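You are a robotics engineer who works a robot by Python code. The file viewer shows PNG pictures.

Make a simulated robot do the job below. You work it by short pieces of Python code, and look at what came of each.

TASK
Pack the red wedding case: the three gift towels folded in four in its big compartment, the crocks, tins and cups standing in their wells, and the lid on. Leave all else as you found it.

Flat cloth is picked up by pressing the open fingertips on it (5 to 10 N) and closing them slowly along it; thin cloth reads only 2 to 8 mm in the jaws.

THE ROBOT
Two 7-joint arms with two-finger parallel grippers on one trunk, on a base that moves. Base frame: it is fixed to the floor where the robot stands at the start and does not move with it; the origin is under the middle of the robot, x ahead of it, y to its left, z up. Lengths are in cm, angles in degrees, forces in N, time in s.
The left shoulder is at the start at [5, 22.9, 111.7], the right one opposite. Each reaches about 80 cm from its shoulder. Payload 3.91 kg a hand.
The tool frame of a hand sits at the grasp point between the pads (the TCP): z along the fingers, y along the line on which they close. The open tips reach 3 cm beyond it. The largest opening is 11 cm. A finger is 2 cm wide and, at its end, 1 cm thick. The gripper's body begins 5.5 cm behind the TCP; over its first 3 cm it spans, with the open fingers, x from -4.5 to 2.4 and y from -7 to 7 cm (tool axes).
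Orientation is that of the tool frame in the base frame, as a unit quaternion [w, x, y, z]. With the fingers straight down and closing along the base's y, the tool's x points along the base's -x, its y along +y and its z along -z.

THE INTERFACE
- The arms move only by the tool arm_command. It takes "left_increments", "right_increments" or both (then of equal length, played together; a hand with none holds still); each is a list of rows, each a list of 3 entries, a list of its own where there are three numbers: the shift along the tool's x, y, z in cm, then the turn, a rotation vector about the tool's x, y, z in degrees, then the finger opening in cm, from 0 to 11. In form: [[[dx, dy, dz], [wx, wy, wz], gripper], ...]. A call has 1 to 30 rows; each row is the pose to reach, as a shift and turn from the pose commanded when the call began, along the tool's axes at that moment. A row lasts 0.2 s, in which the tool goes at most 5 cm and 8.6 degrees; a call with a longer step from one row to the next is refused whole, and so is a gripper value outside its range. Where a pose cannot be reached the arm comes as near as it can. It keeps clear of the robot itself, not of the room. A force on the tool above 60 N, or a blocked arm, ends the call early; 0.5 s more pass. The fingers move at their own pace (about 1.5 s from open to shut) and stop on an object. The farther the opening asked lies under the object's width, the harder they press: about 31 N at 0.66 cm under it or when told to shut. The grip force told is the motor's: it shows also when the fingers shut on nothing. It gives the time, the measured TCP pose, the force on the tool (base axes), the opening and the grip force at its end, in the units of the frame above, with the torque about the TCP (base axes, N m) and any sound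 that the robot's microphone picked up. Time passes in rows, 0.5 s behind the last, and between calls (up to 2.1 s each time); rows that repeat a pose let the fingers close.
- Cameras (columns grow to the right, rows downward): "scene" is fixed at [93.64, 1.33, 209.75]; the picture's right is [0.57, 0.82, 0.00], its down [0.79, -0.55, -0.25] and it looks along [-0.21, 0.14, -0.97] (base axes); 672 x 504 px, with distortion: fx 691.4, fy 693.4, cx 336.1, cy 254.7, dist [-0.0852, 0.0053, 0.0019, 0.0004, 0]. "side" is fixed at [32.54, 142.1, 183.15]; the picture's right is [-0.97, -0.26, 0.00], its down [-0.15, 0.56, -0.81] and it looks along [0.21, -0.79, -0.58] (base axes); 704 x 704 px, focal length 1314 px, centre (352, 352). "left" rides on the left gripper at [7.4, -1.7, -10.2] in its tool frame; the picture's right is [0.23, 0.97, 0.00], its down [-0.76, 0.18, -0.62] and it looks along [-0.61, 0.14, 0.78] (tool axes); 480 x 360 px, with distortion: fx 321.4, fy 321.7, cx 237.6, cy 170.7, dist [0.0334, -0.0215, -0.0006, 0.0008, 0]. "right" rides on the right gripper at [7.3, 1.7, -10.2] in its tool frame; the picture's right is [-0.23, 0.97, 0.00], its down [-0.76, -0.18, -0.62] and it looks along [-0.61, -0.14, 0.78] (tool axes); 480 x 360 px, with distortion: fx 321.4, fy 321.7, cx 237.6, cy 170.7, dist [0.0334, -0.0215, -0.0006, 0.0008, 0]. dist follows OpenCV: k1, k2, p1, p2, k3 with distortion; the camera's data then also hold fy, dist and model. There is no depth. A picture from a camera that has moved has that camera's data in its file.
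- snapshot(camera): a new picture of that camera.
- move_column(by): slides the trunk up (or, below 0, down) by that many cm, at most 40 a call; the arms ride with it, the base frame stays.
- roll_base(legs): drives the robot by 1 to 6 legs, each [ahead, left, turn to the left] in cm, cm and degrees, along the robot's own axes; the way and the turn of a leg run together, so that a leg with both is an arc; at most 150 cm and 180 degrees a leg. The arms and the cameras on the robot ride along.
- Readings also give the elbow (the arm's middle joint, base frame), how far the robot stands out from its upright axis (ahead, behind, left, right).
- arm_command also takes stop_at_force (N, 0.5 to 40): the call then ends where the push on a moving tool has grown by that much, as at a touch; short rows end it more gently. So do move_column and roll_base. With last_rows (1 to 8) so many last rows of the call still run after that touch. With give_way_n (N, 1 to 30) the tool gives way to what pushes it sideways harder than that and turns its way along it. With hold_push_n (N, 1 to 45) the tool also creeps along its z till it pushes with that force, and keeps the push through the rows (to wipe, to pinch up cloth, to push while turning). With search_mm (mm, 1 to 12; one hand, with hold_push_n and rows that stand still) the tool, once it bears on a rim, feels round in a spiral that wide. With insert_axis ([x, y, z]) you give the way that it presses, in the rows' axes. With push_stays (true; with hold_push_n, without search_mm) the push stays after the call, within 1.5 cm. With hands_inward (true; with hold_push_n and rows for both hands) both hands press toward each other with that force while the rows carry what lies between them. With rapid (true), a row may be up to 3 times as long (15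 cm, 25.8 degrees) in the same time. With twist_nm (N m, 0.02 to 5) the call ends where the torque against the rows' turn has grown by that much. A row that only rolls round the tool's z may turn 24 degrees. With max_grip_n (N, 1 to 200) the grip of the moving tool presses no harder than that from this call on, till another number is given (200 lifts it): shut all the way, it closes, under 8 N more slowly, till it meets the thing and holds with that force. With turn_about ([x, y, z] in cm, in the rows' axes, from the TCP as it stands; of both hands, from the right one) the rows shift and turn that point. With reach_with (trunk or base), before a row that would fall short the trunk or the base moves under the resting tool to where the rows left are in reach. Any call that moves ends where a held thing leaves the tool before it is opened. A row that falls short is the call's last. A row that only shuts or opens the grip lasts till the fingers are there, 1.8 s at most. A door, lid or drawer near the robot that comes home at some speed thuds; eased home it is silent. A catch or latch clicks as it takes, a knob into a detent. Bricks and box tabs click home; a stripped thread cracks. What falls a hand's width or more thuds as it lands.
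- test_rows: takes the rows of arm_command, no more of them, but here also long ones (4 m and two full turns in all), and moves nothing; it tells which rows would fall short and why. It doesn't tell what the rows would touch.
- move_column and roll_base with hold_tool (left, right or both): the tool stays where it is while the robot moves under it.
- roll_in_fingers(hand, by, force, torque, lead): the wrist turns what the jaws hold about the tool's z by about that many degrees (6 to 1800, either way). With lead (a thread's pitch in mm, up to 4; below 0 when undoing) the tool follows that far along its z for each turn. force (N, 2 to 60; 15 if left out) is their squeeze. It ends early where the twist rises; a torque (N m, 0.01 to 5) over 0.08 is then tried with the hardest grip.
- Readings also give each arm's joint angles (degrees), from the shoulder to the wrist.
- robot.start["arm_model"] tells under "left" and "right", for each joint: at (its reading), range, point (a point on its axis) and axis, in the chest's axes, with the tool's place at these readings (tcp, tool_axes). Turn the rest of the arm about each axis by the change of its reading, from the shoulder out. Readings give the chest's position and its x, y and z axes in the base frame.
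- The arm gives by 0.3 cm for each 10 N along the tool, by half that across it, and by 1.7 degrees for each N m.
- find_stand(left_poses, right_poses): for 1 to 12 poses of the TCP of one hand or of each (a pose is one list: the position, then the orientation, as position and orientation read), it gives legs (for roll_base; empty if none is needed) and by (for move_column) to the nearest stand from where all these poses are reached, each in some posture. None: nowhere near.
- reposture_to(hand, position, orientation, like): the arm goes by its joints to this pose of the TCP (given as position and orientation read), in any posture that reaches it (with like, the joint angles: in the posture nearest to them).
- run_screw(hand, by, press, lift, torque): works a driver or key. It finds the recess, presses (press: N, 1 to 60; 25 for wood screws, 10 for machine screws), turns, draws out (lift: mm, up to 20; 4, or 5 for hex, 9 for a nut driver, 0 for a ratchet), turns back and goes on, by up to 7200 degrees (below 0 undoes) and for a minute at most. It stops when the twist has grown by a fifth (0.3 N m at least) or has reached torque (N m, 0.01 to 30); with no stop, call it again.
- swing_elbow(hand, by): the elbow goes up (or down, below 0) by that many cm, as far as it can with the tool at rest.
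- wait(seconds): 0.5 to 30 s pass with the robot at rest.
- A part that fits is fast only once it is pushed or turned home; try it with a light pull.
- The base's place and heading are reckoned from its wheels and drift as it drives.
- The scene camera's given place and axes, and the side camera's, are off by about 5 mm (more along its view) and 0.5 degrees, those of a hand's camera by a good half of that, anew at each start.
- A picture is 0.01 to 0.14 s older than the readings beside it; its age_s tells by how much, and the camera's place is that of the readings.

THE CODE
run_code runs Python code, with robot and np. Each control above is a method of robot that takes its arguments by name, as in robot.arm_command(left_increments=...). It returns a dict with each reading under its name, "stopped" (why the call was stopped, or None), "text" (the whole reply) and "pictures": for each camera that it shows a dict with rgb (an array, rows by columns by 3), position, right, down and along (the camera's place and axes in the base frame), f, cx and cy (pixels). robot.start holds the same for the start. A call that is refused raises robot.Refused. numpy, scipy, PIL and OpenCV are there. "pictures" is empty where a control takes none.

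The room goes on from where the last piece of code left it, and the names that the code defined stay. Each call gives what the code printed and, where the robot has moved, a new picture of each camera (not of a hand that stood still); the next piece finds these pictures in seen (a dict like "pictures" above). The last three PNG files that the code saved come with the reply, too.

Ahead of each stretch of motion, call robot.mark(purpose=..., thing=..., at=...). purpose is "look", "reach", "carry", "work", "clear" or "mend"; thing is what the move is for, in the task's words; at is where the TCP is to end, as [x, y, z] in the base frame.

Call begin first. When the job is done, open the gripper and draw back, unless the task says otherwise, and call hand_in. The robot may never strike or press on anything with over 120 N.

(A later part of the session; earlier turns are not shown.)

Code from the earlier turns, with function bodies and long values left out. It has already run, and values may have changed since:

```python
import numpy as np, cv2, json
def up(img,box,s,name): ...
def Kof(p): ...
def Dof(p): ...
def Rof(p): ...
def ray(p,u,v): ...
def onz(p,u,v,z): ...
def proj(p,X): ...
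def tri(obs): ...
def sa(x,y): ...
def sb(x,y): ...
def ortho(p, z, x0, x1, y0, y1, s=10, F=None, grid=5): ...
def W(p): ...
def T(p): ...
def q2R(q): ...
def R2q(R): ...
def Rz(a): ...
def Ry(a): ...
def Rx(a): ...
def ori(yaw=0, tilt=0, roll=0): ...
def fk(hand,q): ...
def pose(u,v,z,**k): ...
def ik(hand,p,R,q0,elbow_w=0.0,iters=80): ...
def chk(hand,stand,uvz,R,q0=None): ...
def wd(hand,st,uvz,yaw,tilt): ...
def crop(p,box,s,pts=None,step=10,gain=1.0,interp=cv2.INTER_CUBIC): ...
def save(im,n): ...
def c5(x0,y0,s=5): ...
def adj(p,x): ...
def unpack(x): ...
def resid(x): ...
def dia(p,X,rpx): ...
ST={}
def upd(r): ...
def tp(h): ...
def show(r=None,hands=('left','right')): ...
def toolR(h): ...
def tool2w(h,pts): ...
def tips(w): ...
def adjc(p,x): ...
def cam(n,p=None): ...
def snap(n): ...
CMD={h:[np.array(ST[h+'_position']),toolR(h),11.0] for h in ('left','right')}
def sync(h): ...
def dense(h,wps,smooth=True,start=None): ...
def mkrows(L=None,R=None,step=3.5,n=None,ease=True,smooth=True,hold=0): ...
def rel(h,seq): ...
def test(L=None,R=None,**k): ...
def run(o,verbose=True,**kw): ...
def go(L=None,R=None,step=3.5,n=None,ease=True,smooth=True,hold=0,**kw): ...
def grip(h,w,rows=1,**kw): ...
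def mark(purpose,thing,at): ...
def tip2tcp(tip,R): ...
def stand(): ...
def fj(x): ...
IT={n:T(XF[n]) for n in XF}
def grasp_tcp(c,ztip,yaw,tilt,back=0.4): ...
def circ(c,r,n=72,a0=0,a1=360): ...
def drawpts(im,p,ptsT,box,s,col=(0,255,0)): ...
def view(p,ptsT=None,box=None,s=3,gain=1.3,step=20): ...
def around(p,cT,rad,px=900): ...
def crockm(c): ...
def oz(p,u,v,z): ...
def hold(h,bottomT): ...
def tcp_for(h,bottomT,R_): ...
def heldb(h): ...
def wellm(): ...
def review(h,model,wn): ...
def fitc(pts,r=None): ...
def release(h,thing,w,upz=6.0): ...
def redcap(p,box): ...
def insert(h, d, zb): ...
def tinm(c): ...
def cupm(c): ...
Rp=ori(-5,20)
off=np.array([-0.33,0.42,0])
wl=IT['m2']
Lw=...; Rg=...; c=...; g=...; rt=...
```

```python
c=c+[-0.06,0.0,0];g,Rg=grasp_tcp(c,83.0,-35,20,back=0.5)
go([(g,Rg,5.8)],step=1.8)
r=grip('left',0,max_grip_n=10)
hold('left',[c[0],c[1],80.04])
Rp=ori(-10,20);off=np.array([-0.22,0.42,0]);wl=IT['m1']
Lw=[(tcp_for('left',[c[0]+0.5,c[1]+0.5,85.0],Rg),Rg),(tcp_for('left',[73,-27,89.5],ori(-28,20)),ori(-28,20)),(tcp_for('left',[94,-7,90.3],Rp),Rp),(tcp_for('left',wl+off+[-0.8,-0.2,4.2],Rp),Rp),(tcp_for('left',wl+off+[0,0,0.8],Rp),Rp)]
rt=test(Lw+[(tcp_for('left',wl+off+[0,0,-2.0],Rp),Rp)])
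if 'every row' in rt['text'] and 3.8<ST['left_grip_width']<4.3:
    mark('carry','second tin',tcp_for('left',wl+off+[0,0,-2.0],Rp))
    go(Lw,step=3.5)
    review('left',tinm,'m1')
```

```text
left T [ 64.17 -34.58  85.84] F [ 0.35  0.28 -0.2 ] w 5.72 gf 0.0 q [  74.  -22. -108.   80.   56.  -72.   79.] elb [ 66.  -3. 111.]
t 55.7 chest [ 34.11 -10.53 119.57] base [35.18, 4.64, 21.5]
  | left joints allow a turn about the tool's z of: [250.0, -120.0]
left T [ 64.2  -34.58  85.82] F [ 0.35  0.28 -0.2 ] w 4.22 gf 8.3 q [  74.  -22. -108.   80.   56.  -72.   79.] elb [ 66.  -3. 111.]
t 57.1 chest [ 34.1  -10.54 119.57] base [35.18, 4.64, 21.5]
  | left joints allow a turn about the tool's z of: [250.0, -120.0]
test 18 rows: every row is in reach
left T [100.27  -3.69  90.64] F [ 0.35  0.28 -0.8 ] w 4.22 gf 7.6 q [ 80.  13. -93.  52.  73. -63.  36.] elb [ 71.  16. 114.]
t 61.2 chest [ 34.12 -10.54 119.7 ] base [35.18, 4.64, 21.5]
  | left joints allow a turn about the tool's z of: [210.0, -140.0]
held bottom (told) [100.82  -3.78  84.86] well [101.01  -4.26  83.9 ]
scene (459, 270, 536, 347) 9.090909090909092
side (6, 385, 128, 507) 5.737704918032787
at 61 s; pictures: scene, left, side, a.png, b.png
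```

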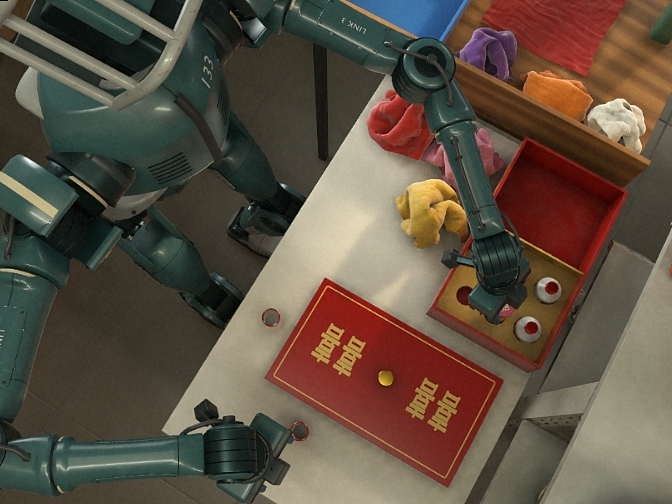

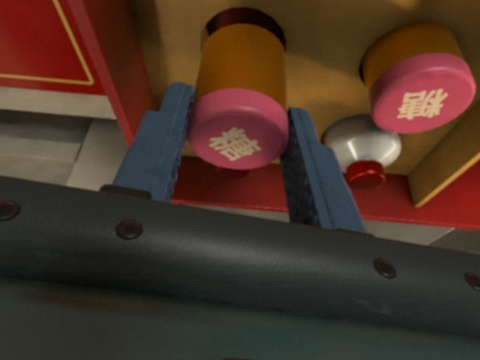

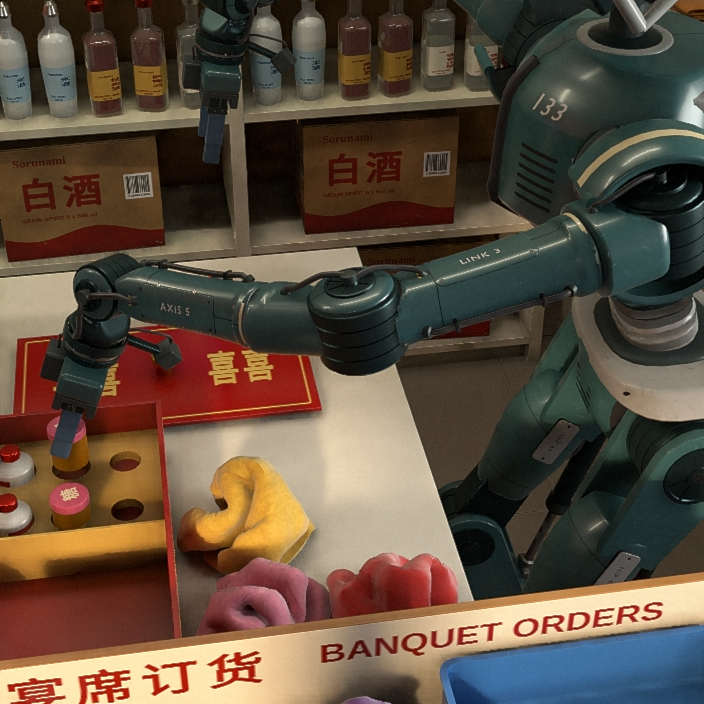

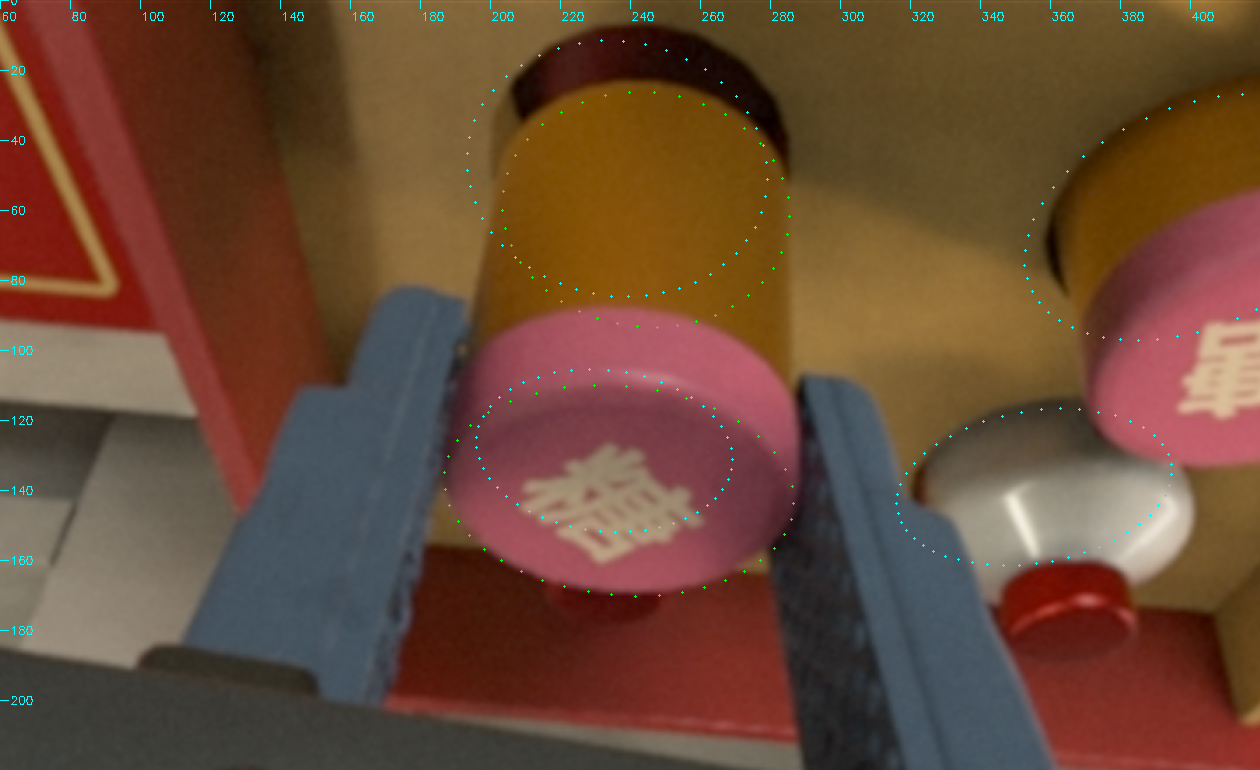

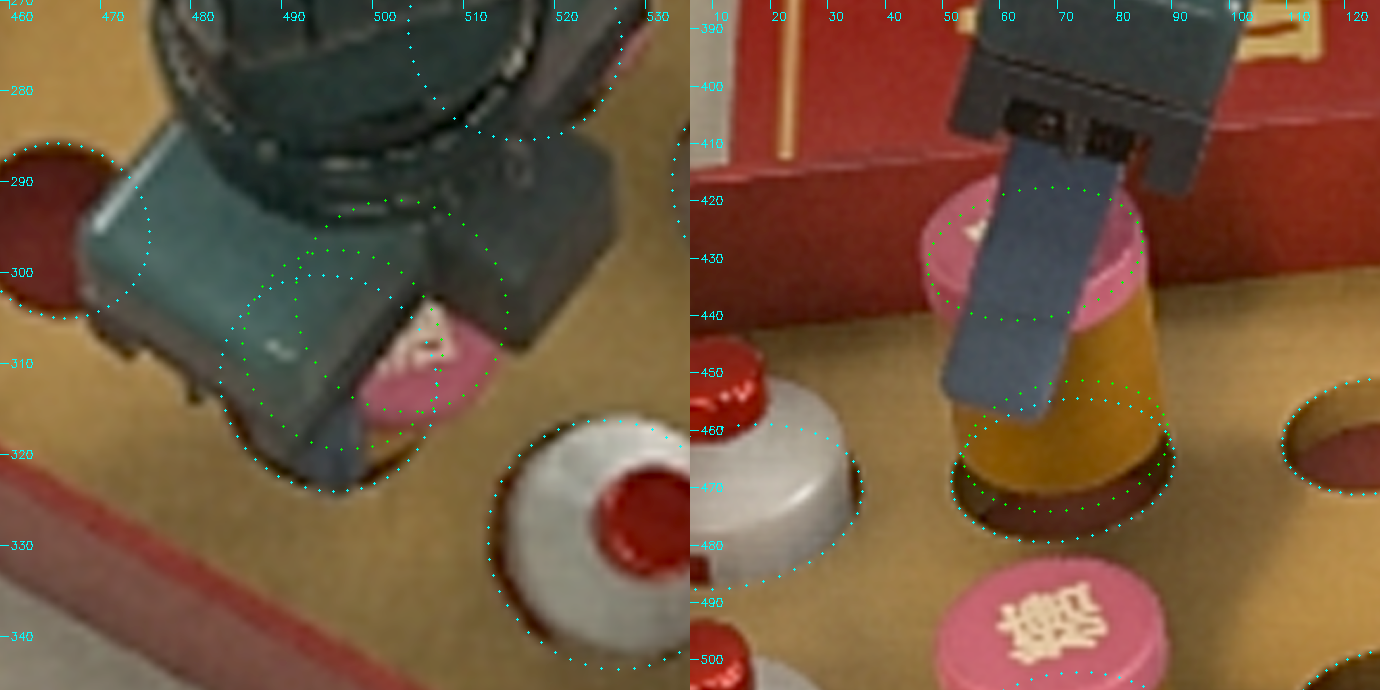

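```python
r=insert('left',(0.03,-0.03),81.95)
if heldb('left')[2]<82.3:
    c=IT['cup2']+[-0.45,0.28,0];g,Rg=grasp_tcp(c,82.5,-25,15,back=0.3)
    p0=T(CMD['left'][0])
    Lw=[(p0+[-0.8,0,5.0],None,5.4),((87,-10,94.5),ori(-15,18),5.4),(g+[2.5,1.8,7],Rg,5.4),(g+[0,0,3.6],Rg,5.4)]
    rt=test(Lw+[(g,Rg,5.4)])
    if 'every row' in rt['text']:
        release('left','second tin',5.4)
        mark('reach','cup',g);go(Lw,step=3.8)
        p=snap('left');save(view(p,cupm([*c[:2],80.04])),'a.png')
```

```text
left T [100.29  -3.75  87.66] F [ 0.22  0.23 -1.  ] w 4.22 gf 7.5 q [ 77.  11. -93.  48.  72. -60.  35.] elb [ 70.  15. 112.]
t 63.0 chest [ 34.12 -10.54 119.7 ] base [35.18, 4.64, 21.5]
  | left joints allow a turn about the tool's z of: [200.0, -140.0]
bottom now [100.85  -3.83  81.88]
test 16 rows: every row is in reach
left T [ 64.95 -25.69  89.  ] F [0.12 0.5  0.  ] w 5.41 gf 0.1 q [  77.   -8. -103.   98.   60.  -81.   89.] elb [ 69.   5. 112.]
t 66.9 chest [ 34.1  -10.54 119.75] base [35.18, 4.64, 21.5]
  | left joints allow a turn about the tool's z of: [270.0, -120.0]
at 67 s; pictures: scene, left, side, a.png
```

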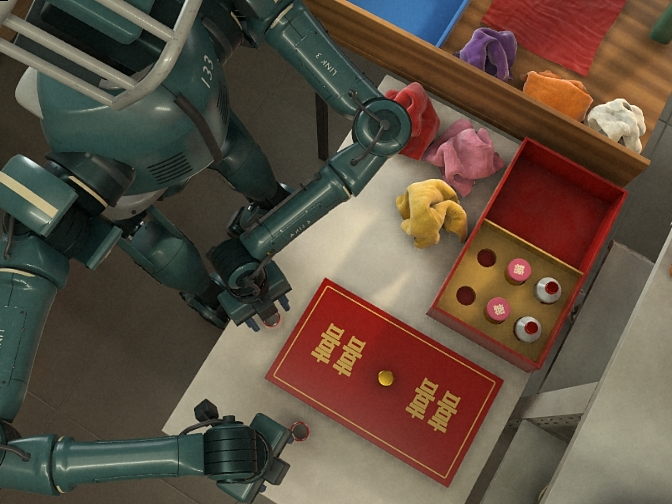

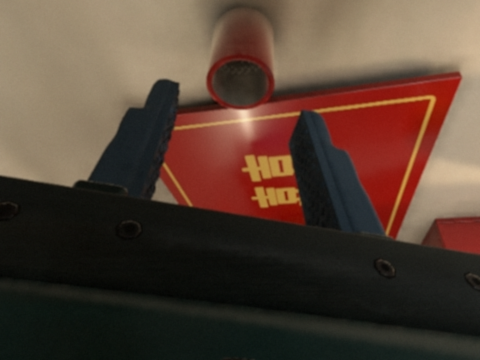

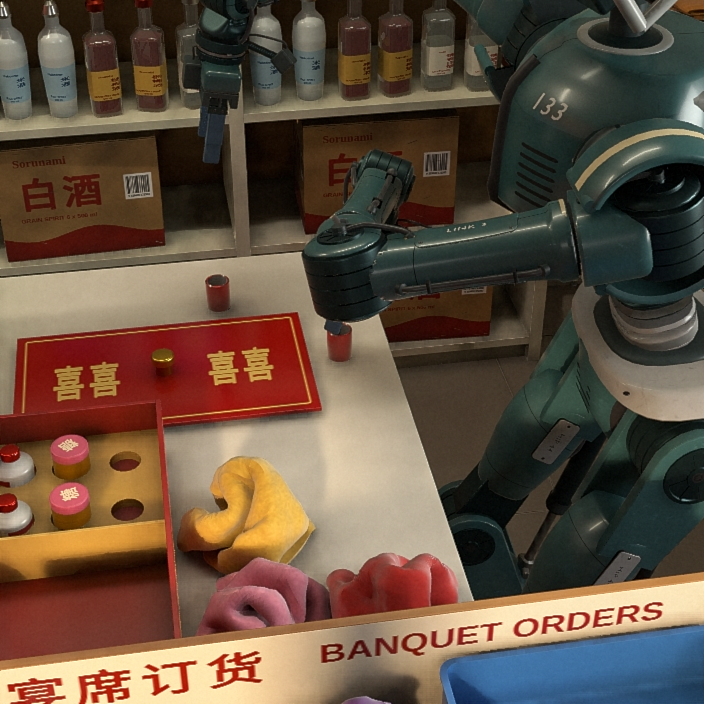

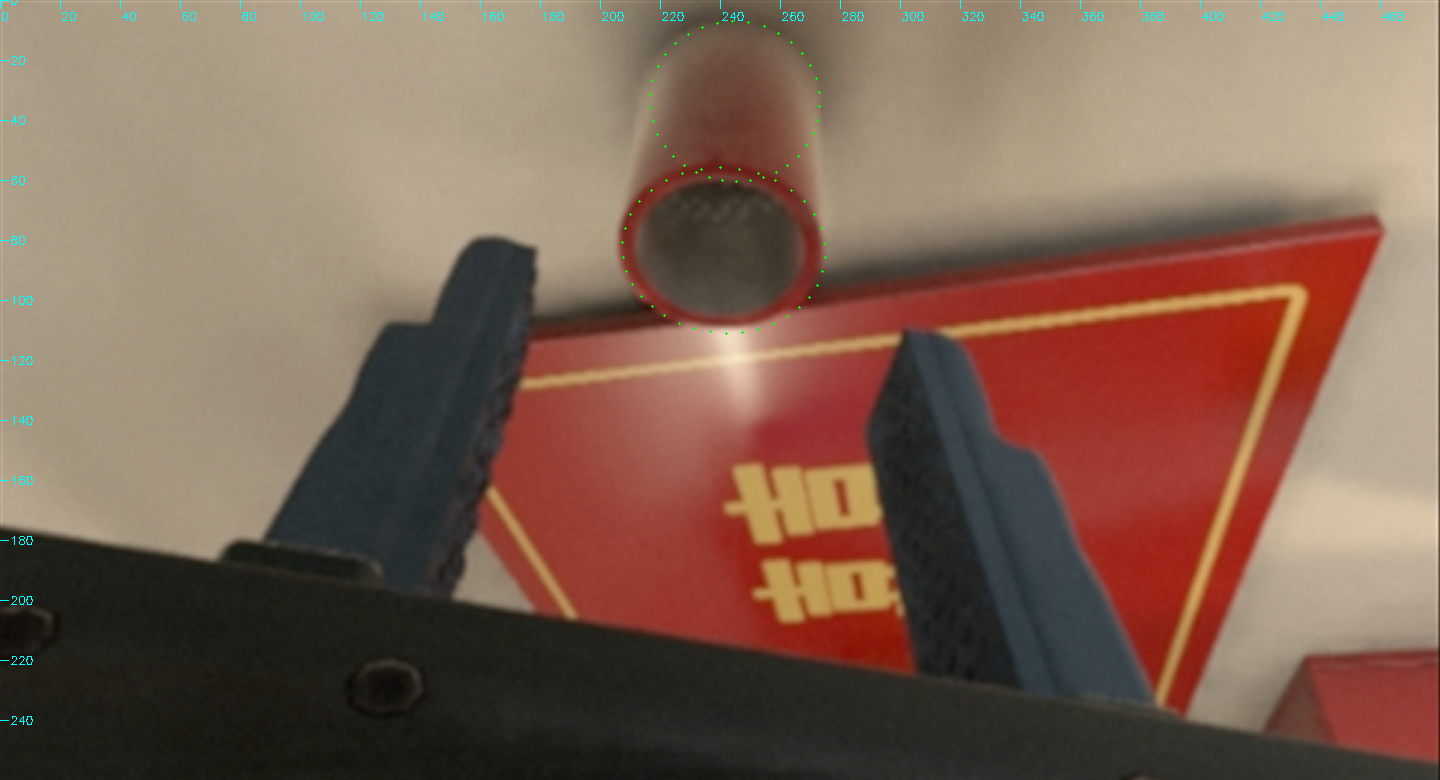

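```python
c=c+[-0.05,-0.03,0];g,Rg=grasp_tcp(c,82.5,-25,15,back=0.3)
go([(g,Rg,4.9)],step=1.8,verbose=False)
r=grip('left',0,max_grip_n=8)
hold('left',[c[0],c[1],80.04])
Rp=ori(-5,15);off=np.array([-0.22,0.42,0]);wl=IT['s2']
Lw=[(tcp_for('left',[c[0]+0.5,c[1]+0.5,84.0],Rg),Rg),(tcp_for('left',[74,-17,89.8],ori(-18,15)),ori(-18,15)),(tcp_for('left',[89,0,90.6],Rp),Rp),(tcp_for('left',wl+off+[-0.2,-0.2,4.8],Rp),Rp),(tcp_for('left',wl+off+[0,0,0.8],Rp),Rp)]
cr=IT['cup1']+[0,0.44,0];gr,Rr=grasp_tcp(cr,82.5,0,22,back=0.4)
Rw=[(gr+[0,0,3.8],Rr,5.6)]
rt=test(Lw,Rw)
if 'every row' in rt['text'] and 3.0<ST['left_grip_width']<3.5:
    mark('carry','cup',tcp_for('left',wl+off+[0,0,-1.2],Rp))
    go(Lw,Rw,step=3.5)
    review('left',cupm,'s2')
    p=snap('right');save(view(p,cupm([*cr[:2],80.04])),'c.png')
```

```text
left T [ 65.02 -25.69  85.4 ] F [ 0.13  0.05 -0.1 ] w 3.37 gf 8.2 q [  73.   -8. -106.   95.   56.  -78.   89.] elb [ 69.   5. 110.]
t 69.6 chest [ 34.1  -10.54 119.75] base [35.18, 4.64, 21.5]
  | left joints allow a turn about the tool's z of: [270.0, -120.0]
test 16 rows: every row is in reach
left T [94.16  4.6  90.16] F [ 0.35  0.28 -0.5 ] w 3.34 gf 8.3 q [ 80.  32. -95.  76.  73. -67.  46.] elb [ 68.  25. 115.]
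right T [ 80.02 -40.27  89.15] F [-0.77  0.24 -0.5 ] w 5.74 gf 0.0 q [  95.   58. -121.  111. -119.   52. -118.] elb [ 55. -60. 120.]
t 73.4 chest [ 34.12 -10.54 119.64] base [35.18, 4.64, 21.5]
  | left joints allow a turn about the tool's z of: [220.0, -130.0] | right joints allow a turn about the tool's z of: [300.0, -60.0]
held bottom (told) [94.69  4.56 84.81] well [94.82  4.14 83.9 ]
scene (451, 215, 527, 291) 9.210526315789474
side (60, 425, 187, 552) 5.511811023622047
at 73 s; pictures: scene, right, left, side, a.png, b.png, c.png
```

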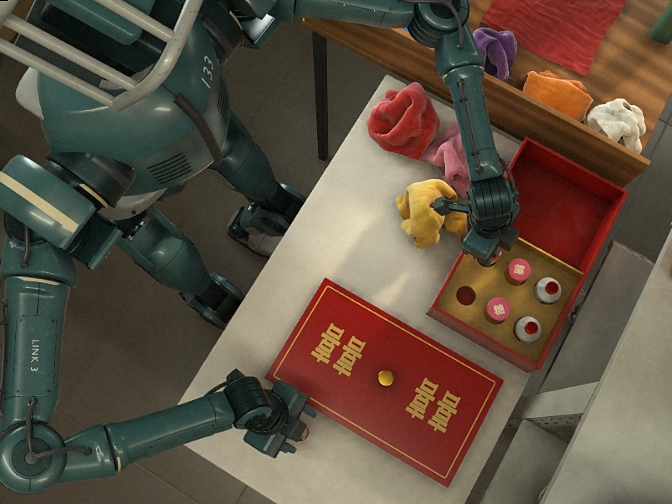

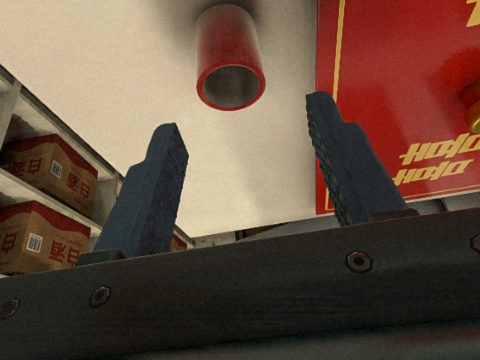

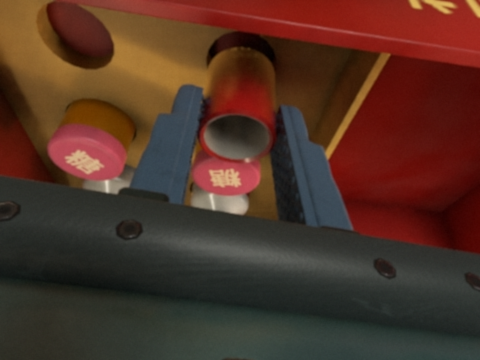

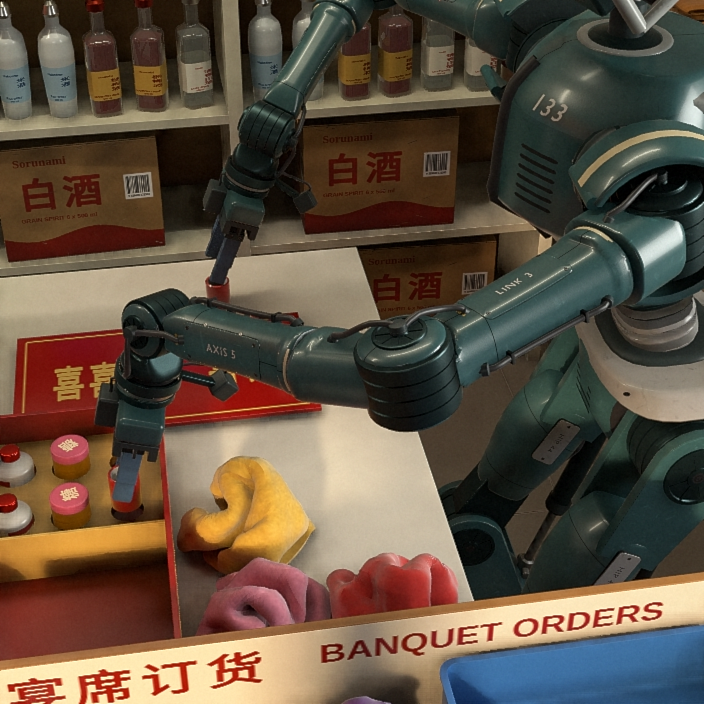

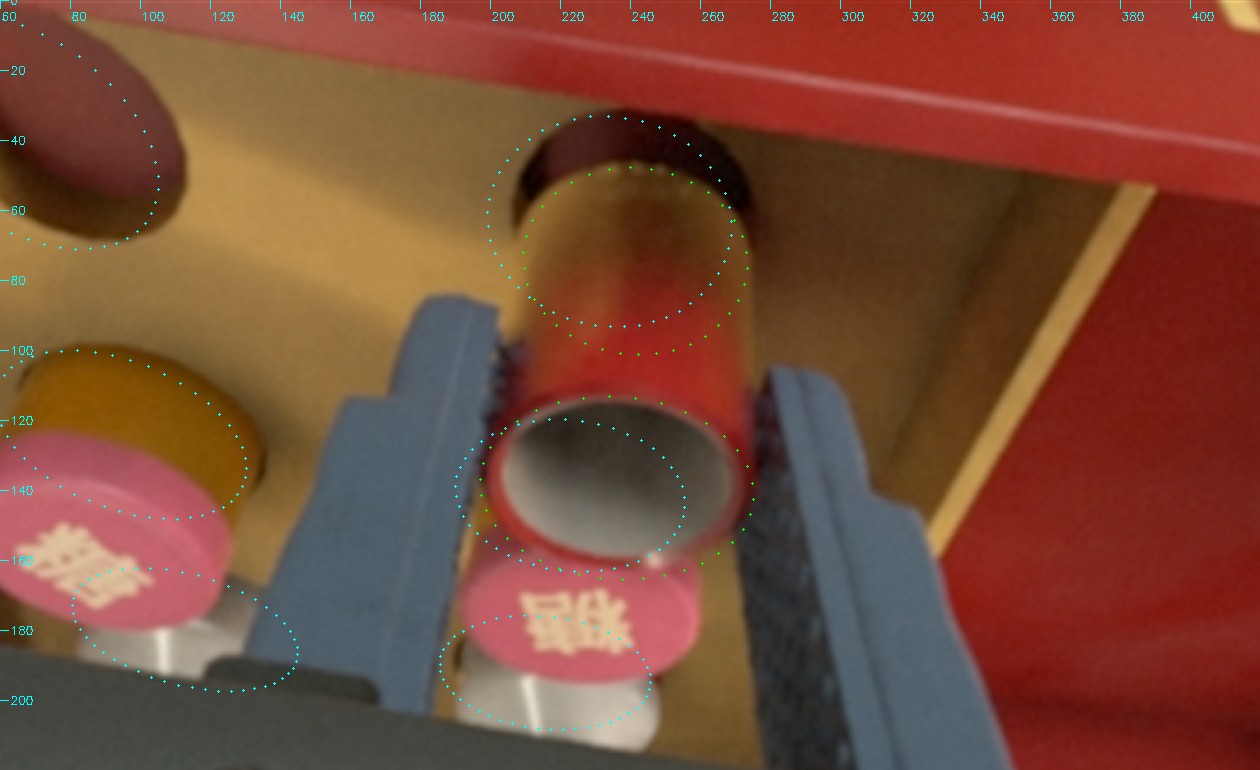

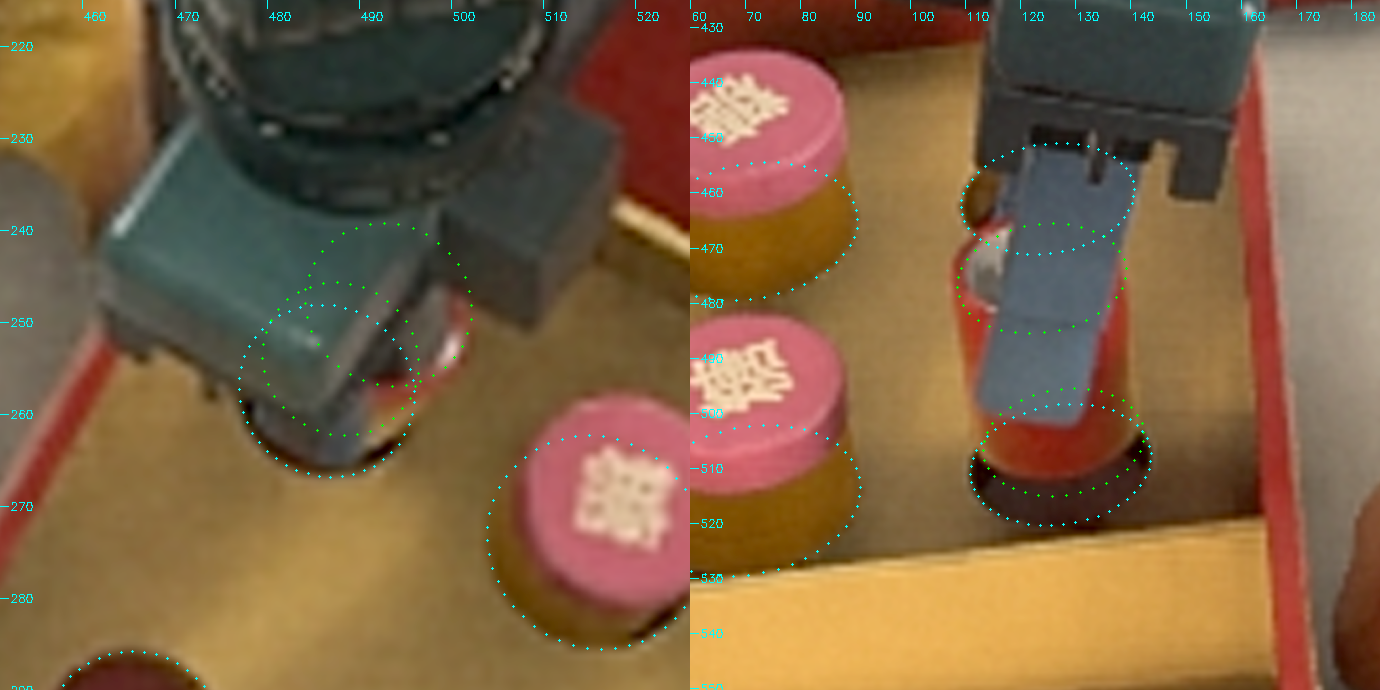

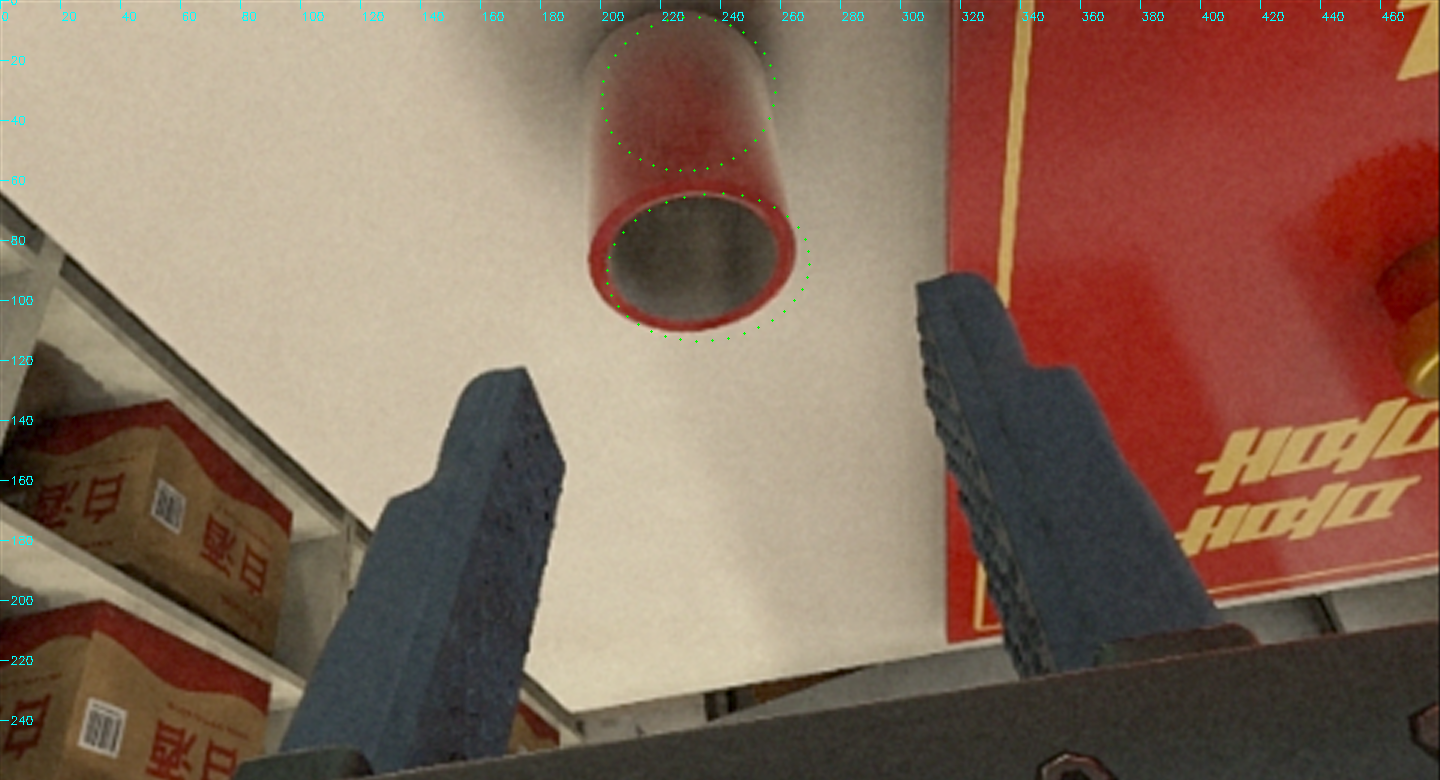

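```python
cr=oz(p,692/3,255/3,84.41);print(cr)
r=insert('left',(-0.02,0.0),82.7)
if heldb('left')[2]<83.1:
    gr,Rr=grasp_tcp(cr,82.5,0,22,back=0.4)
    p0=release('left','cup',4.6)
    Lw=[(p0+[-0.6,0,5.0],None,4.6),((85,11,99),ori(-5,5),6),((74,17,102),ori(0,0),7)]
    go(Lw,step=3.5)
    mark('reach','second cup',gr)
    go(R=[(gr,Rr,4.9)],step=1.8,verbose=False)
    r=grip('right',0,max_grip_n=8)
    hold('right',[cr[0],cr[1],80.04])
    Rp=ori(20,22);off=np.array([-0.1,0.3,0]);wl=IT['s1']
    Rw=[(tcp_for('right',[cr[0]+0.2,cr[1]+0.5,84.5],Rr),Rr),(tcp_for('right',[85,-29,90],ori(8,22)),ori(8,22)),(tcp_for('right',[93,-9,90.4],Rp),Rp),(tcp_for('right',wl+off+[-0.1,-0.4,4.4],Rp),Rp),(tcp_for('right',wl+off+[0,0,0.9],Rp),Rp)]
    rt=test(R=Rw+[(tcp_for('right',wl+off+[0,0,-1.2],Rp),Rp)])
    if 'every row' in rt['text'] and 3.0<ST['right_grip_width']<3.5:
        mark('carry','second cup',tcp_for('right',wl+off+[0,0,-1.2],Rp))
        go(R=Rw,step=3.5)
        review('right',cupm,'s1')
```

```text
[ 80.42 -40.52  84.41]
left T [94.11  4.56 88.04] F [ 0.17  0.14 -0.7 ] w 3.34 gf 7.6 q [ 78.  31. -95.  74.  72. -65.  46.] elb [ 68.  25. 114.]
t 74.7 chest [ 34.13 -10.53 119.64] base [35.18, 4.64, 21.5]
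  | left joints allow a turn about the tool's z of: [220.0, -130.0]
bottom now [94.63  4.52 82.69]
left T [ 73.9   17.   102.03] F [ 0.1  -0.27  0.1 ] w 6.91 gf 0.1 q [ 91.  70. -89. 120.  91. -92.  53.] elb [ 54.  40. 120.]
t 77.7 chest [ 34.1  -10.54 119.71] base [35.18, 4.64, 21.5]
  | left joints allow a turn about the tool's z of: [220.0, -110.0]
right T [ 79.52 -40.48  85.3 ] F [-0.64  0.29 -0.5 ] w 3.3 gf 7.4 q [  89.   57. -122.  108. -125.   48. -114.] elb [ 55. -60. 118.]
t 80.5 chest [ 34.11 -10.55 119.71] base [35.18, 4.64, 21.5]
  | right joints allow a turn about the tool's z of: [340.0, -70.0]
test 16 rows: every row is in reach
right T [93.82 -4.12 90.  ] F [-0.6   0.61 -1.1 ] w 3.3 gf 6.9 q [  84.   -8. -107.   48.  -98.   56. -141.] elb [ 68. -29. 116.]
t 84.0 chest [ 34.12 -10.52 119.56] base [35.18, 4.64, 21.5]
  | right joints allow a turn about the tool's z of: [320.0, -30.0]
held bottom (told) [94.46 -3.87 84.75] well [94.82 -4.26 83.9 ]
scene (430, 253, 507, 330) 9.090909090909092
side (61, 380, 182, 501) 5.785123966942149
at 84 s; pictures: scene, right, left, side, a.png, b.png
```

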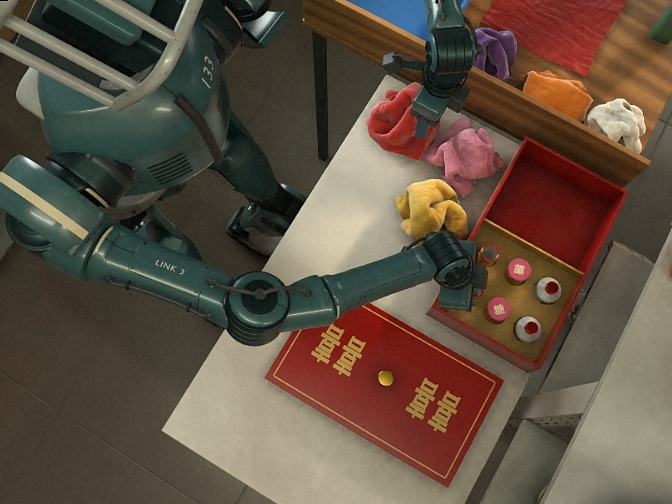

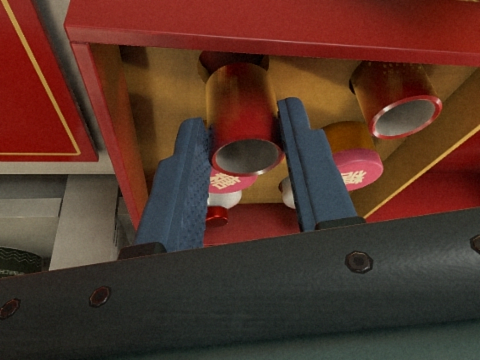

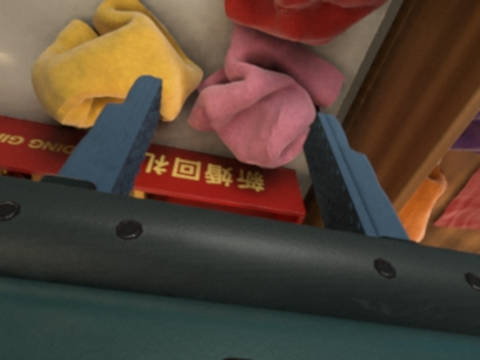

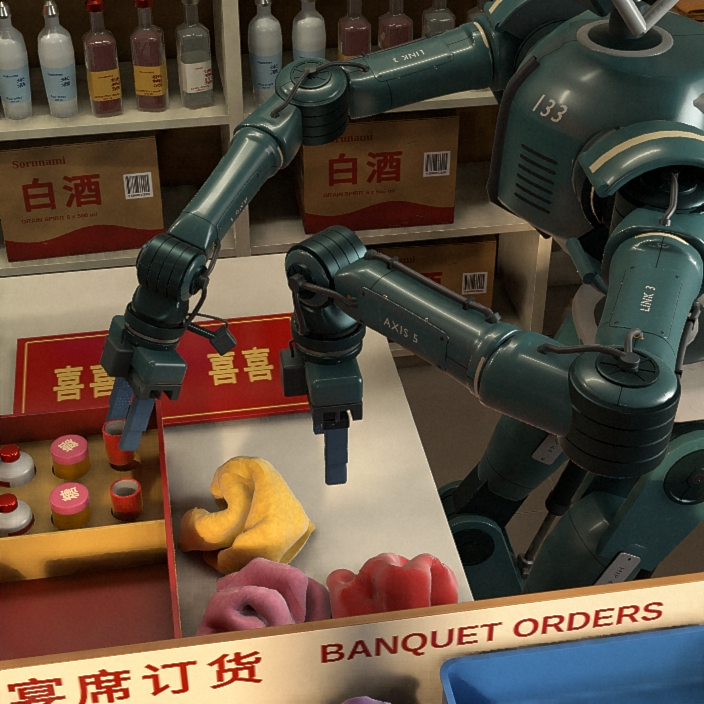

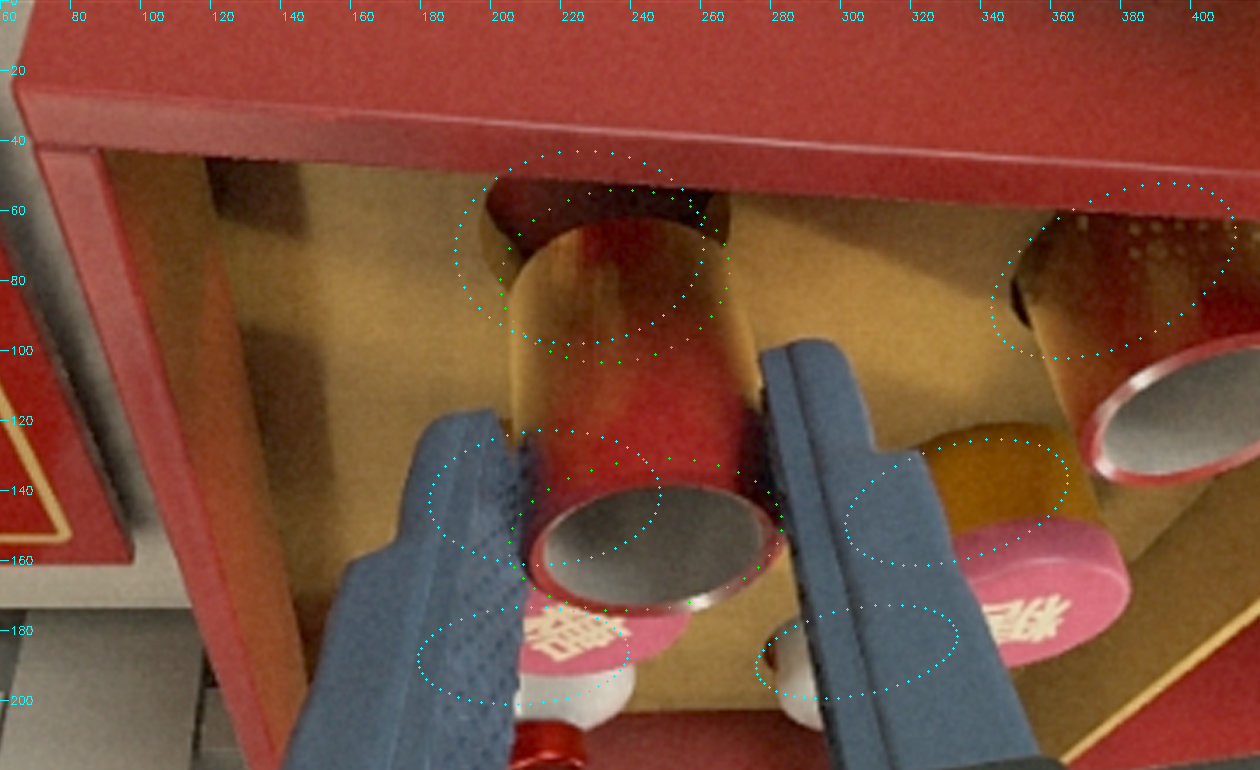

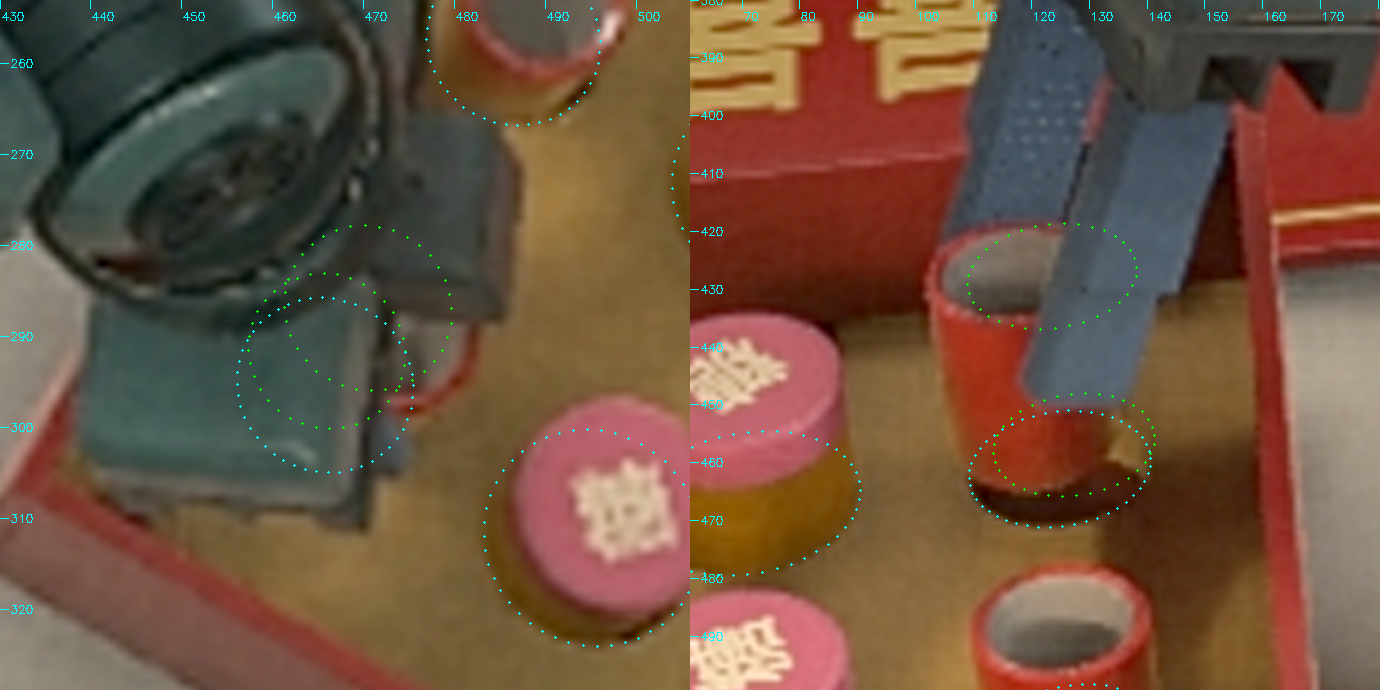

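```python
r=insert('right',(-0.37,-0.32),82.7)
review('right',cupm,'s1')
```

```text
right T [93.49 -4.47 87.98] F [-0.55  0.47 -0.9 ] w 3.3 gf 7.2 q [  82.   -8. -108.   48.  -99.   54. -140.] elb [ 68. -29. 115.]
t 85.7 chest [ 34.12 -10.53 119.56] base [35.18, 4.64, 21.5]
  | right joints allow a turn about the tool's z of: [320.0, -30.0]
bottom now [94.14 -4.22 82.73]
held bottom (told) [94.14 -4.22 82.73] well [94.82 -4.26 83.9 ]
scene (430, 253, 507, 330) 9.090909090909092
side (61, 380, 182, 501) 5.785123966942149
at 86 s; pictures: scene, right, side, a.png, b.png
```

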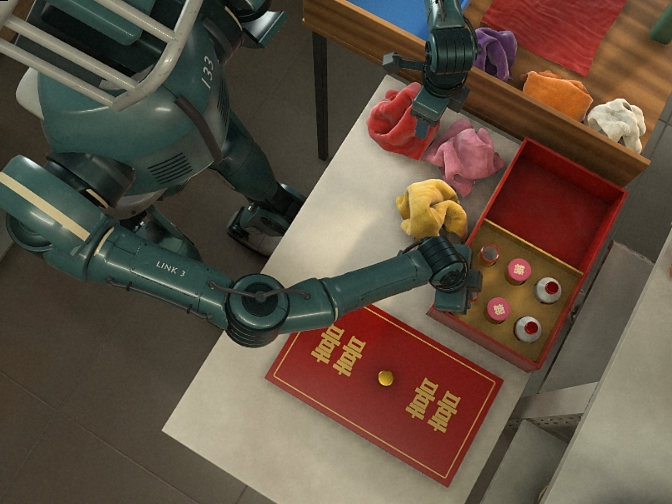

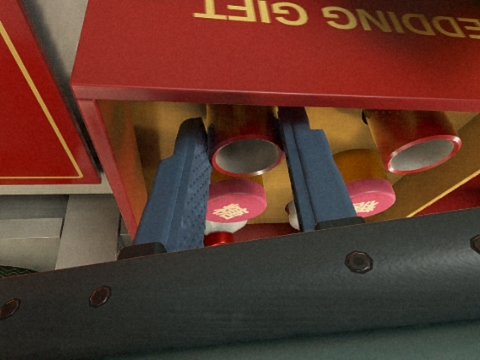

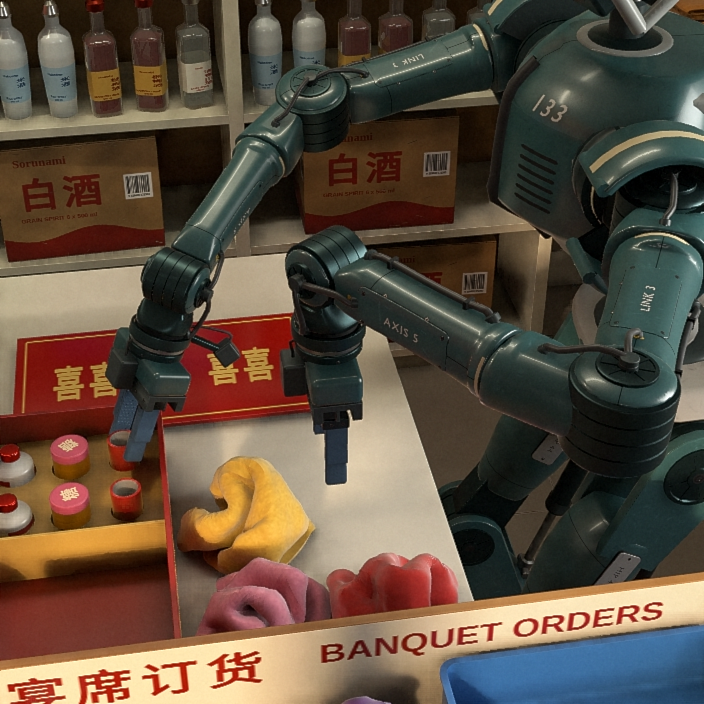

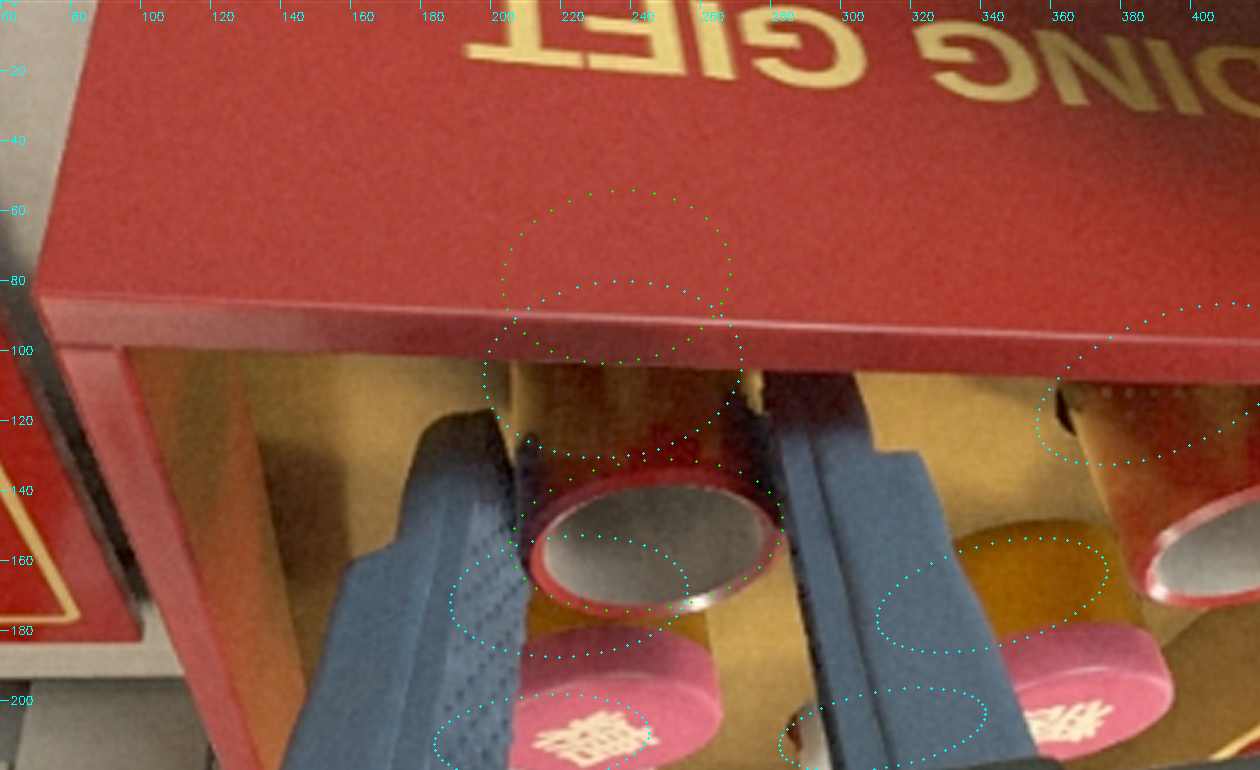

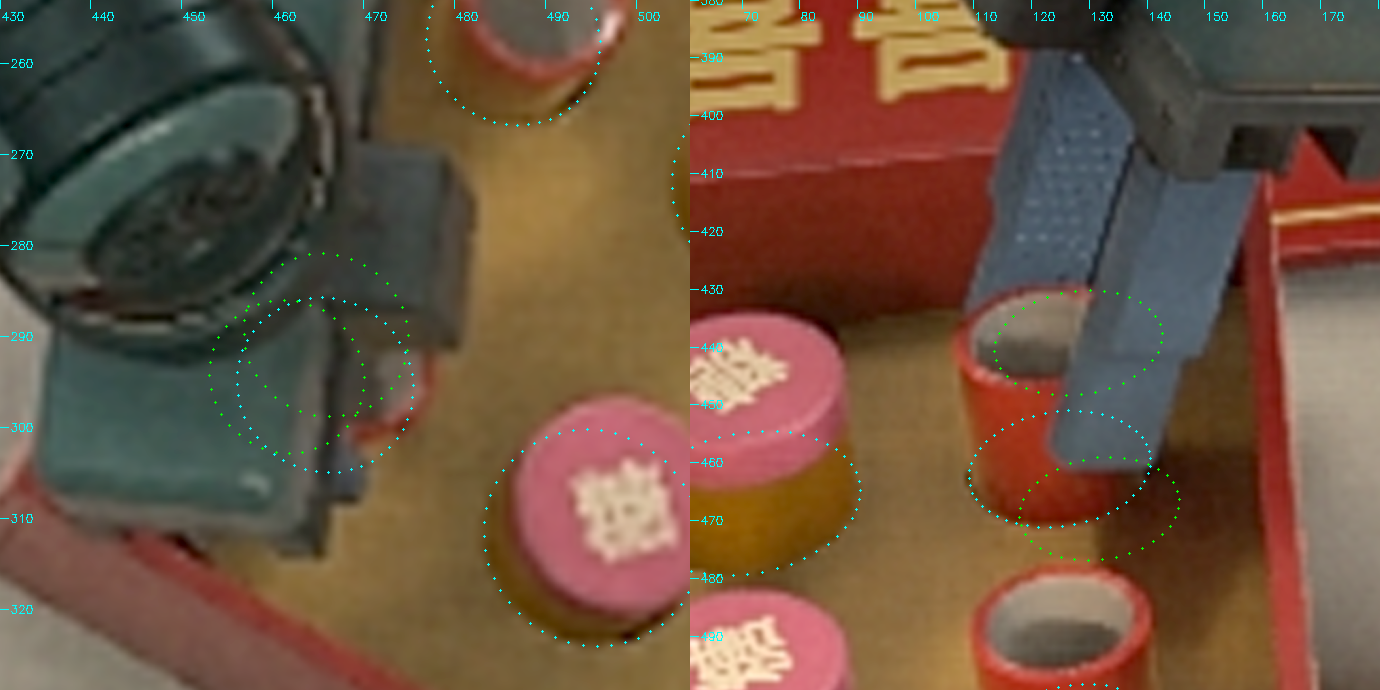

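```python
ck=IT['knob']+[-0.5,0.15,0]
gk,Rk=grasp_tcp(ck,81.95,-75,18,back=0.45)
p0=T(CMD['right'][0])
Rw=[(p0+[-0.7,-0.3,5.2],None,4.6),((90,-15,95),ori(-30,20),5.2),(gk+[0,0,3.6],Rk,5.6)]
Rpk=ori(15,18)
dk=T(Rk[:,2])*0  
def lid_tcp(cuv,dz,yaw):
    return grasp_tcp([cuv[0],cuv[1]],81.95+dz,yaw,18,back=0.45)
seq=[lid_tcp((88.8,-26),2,-75),lid_tcp((87,-33),2.5,-65),lid_tcp((87,-34.5),2.5,-30),lid_tcp((89,-34),2.5,5),lid_tcp((97,-31.5),2,15),lid_tcp((100.3,-31),0,15)]
rt=test(R=Rw+[(gk,Rk)]+seq)
if 'every row' in rt['text']:
    release('right','second cup',4.6)
    mark('reach','lid knob',gk);go(R=Rw,step=3.5)
    def knobm(c): return np.vstack([circ([c[0],c[1],83.95],1.47,36),circ([c[0],c[1],81.15],1.05,24)])
    p=snap('right');save(view(p,knobm(ck)),'a.png')
```

```text
test 34 rows: every row is in reach
right T [ 88.53 -24.31  88.36] F [-0.16  0.62  0.4 ] w 5.5 gf 0.0 q [  88.   11. -114.   67.  -96.   79.  -49.] elb [ 68. -39. 118.]
t 90.1 chest [ 34.12 -10.53 119.54] base [35.18, 4.64, 21.5]
  | right joints allow a turn about the tool's z of: [220.0, -120.0]
at 90 s; pictures: scene, right, side, a.png
```

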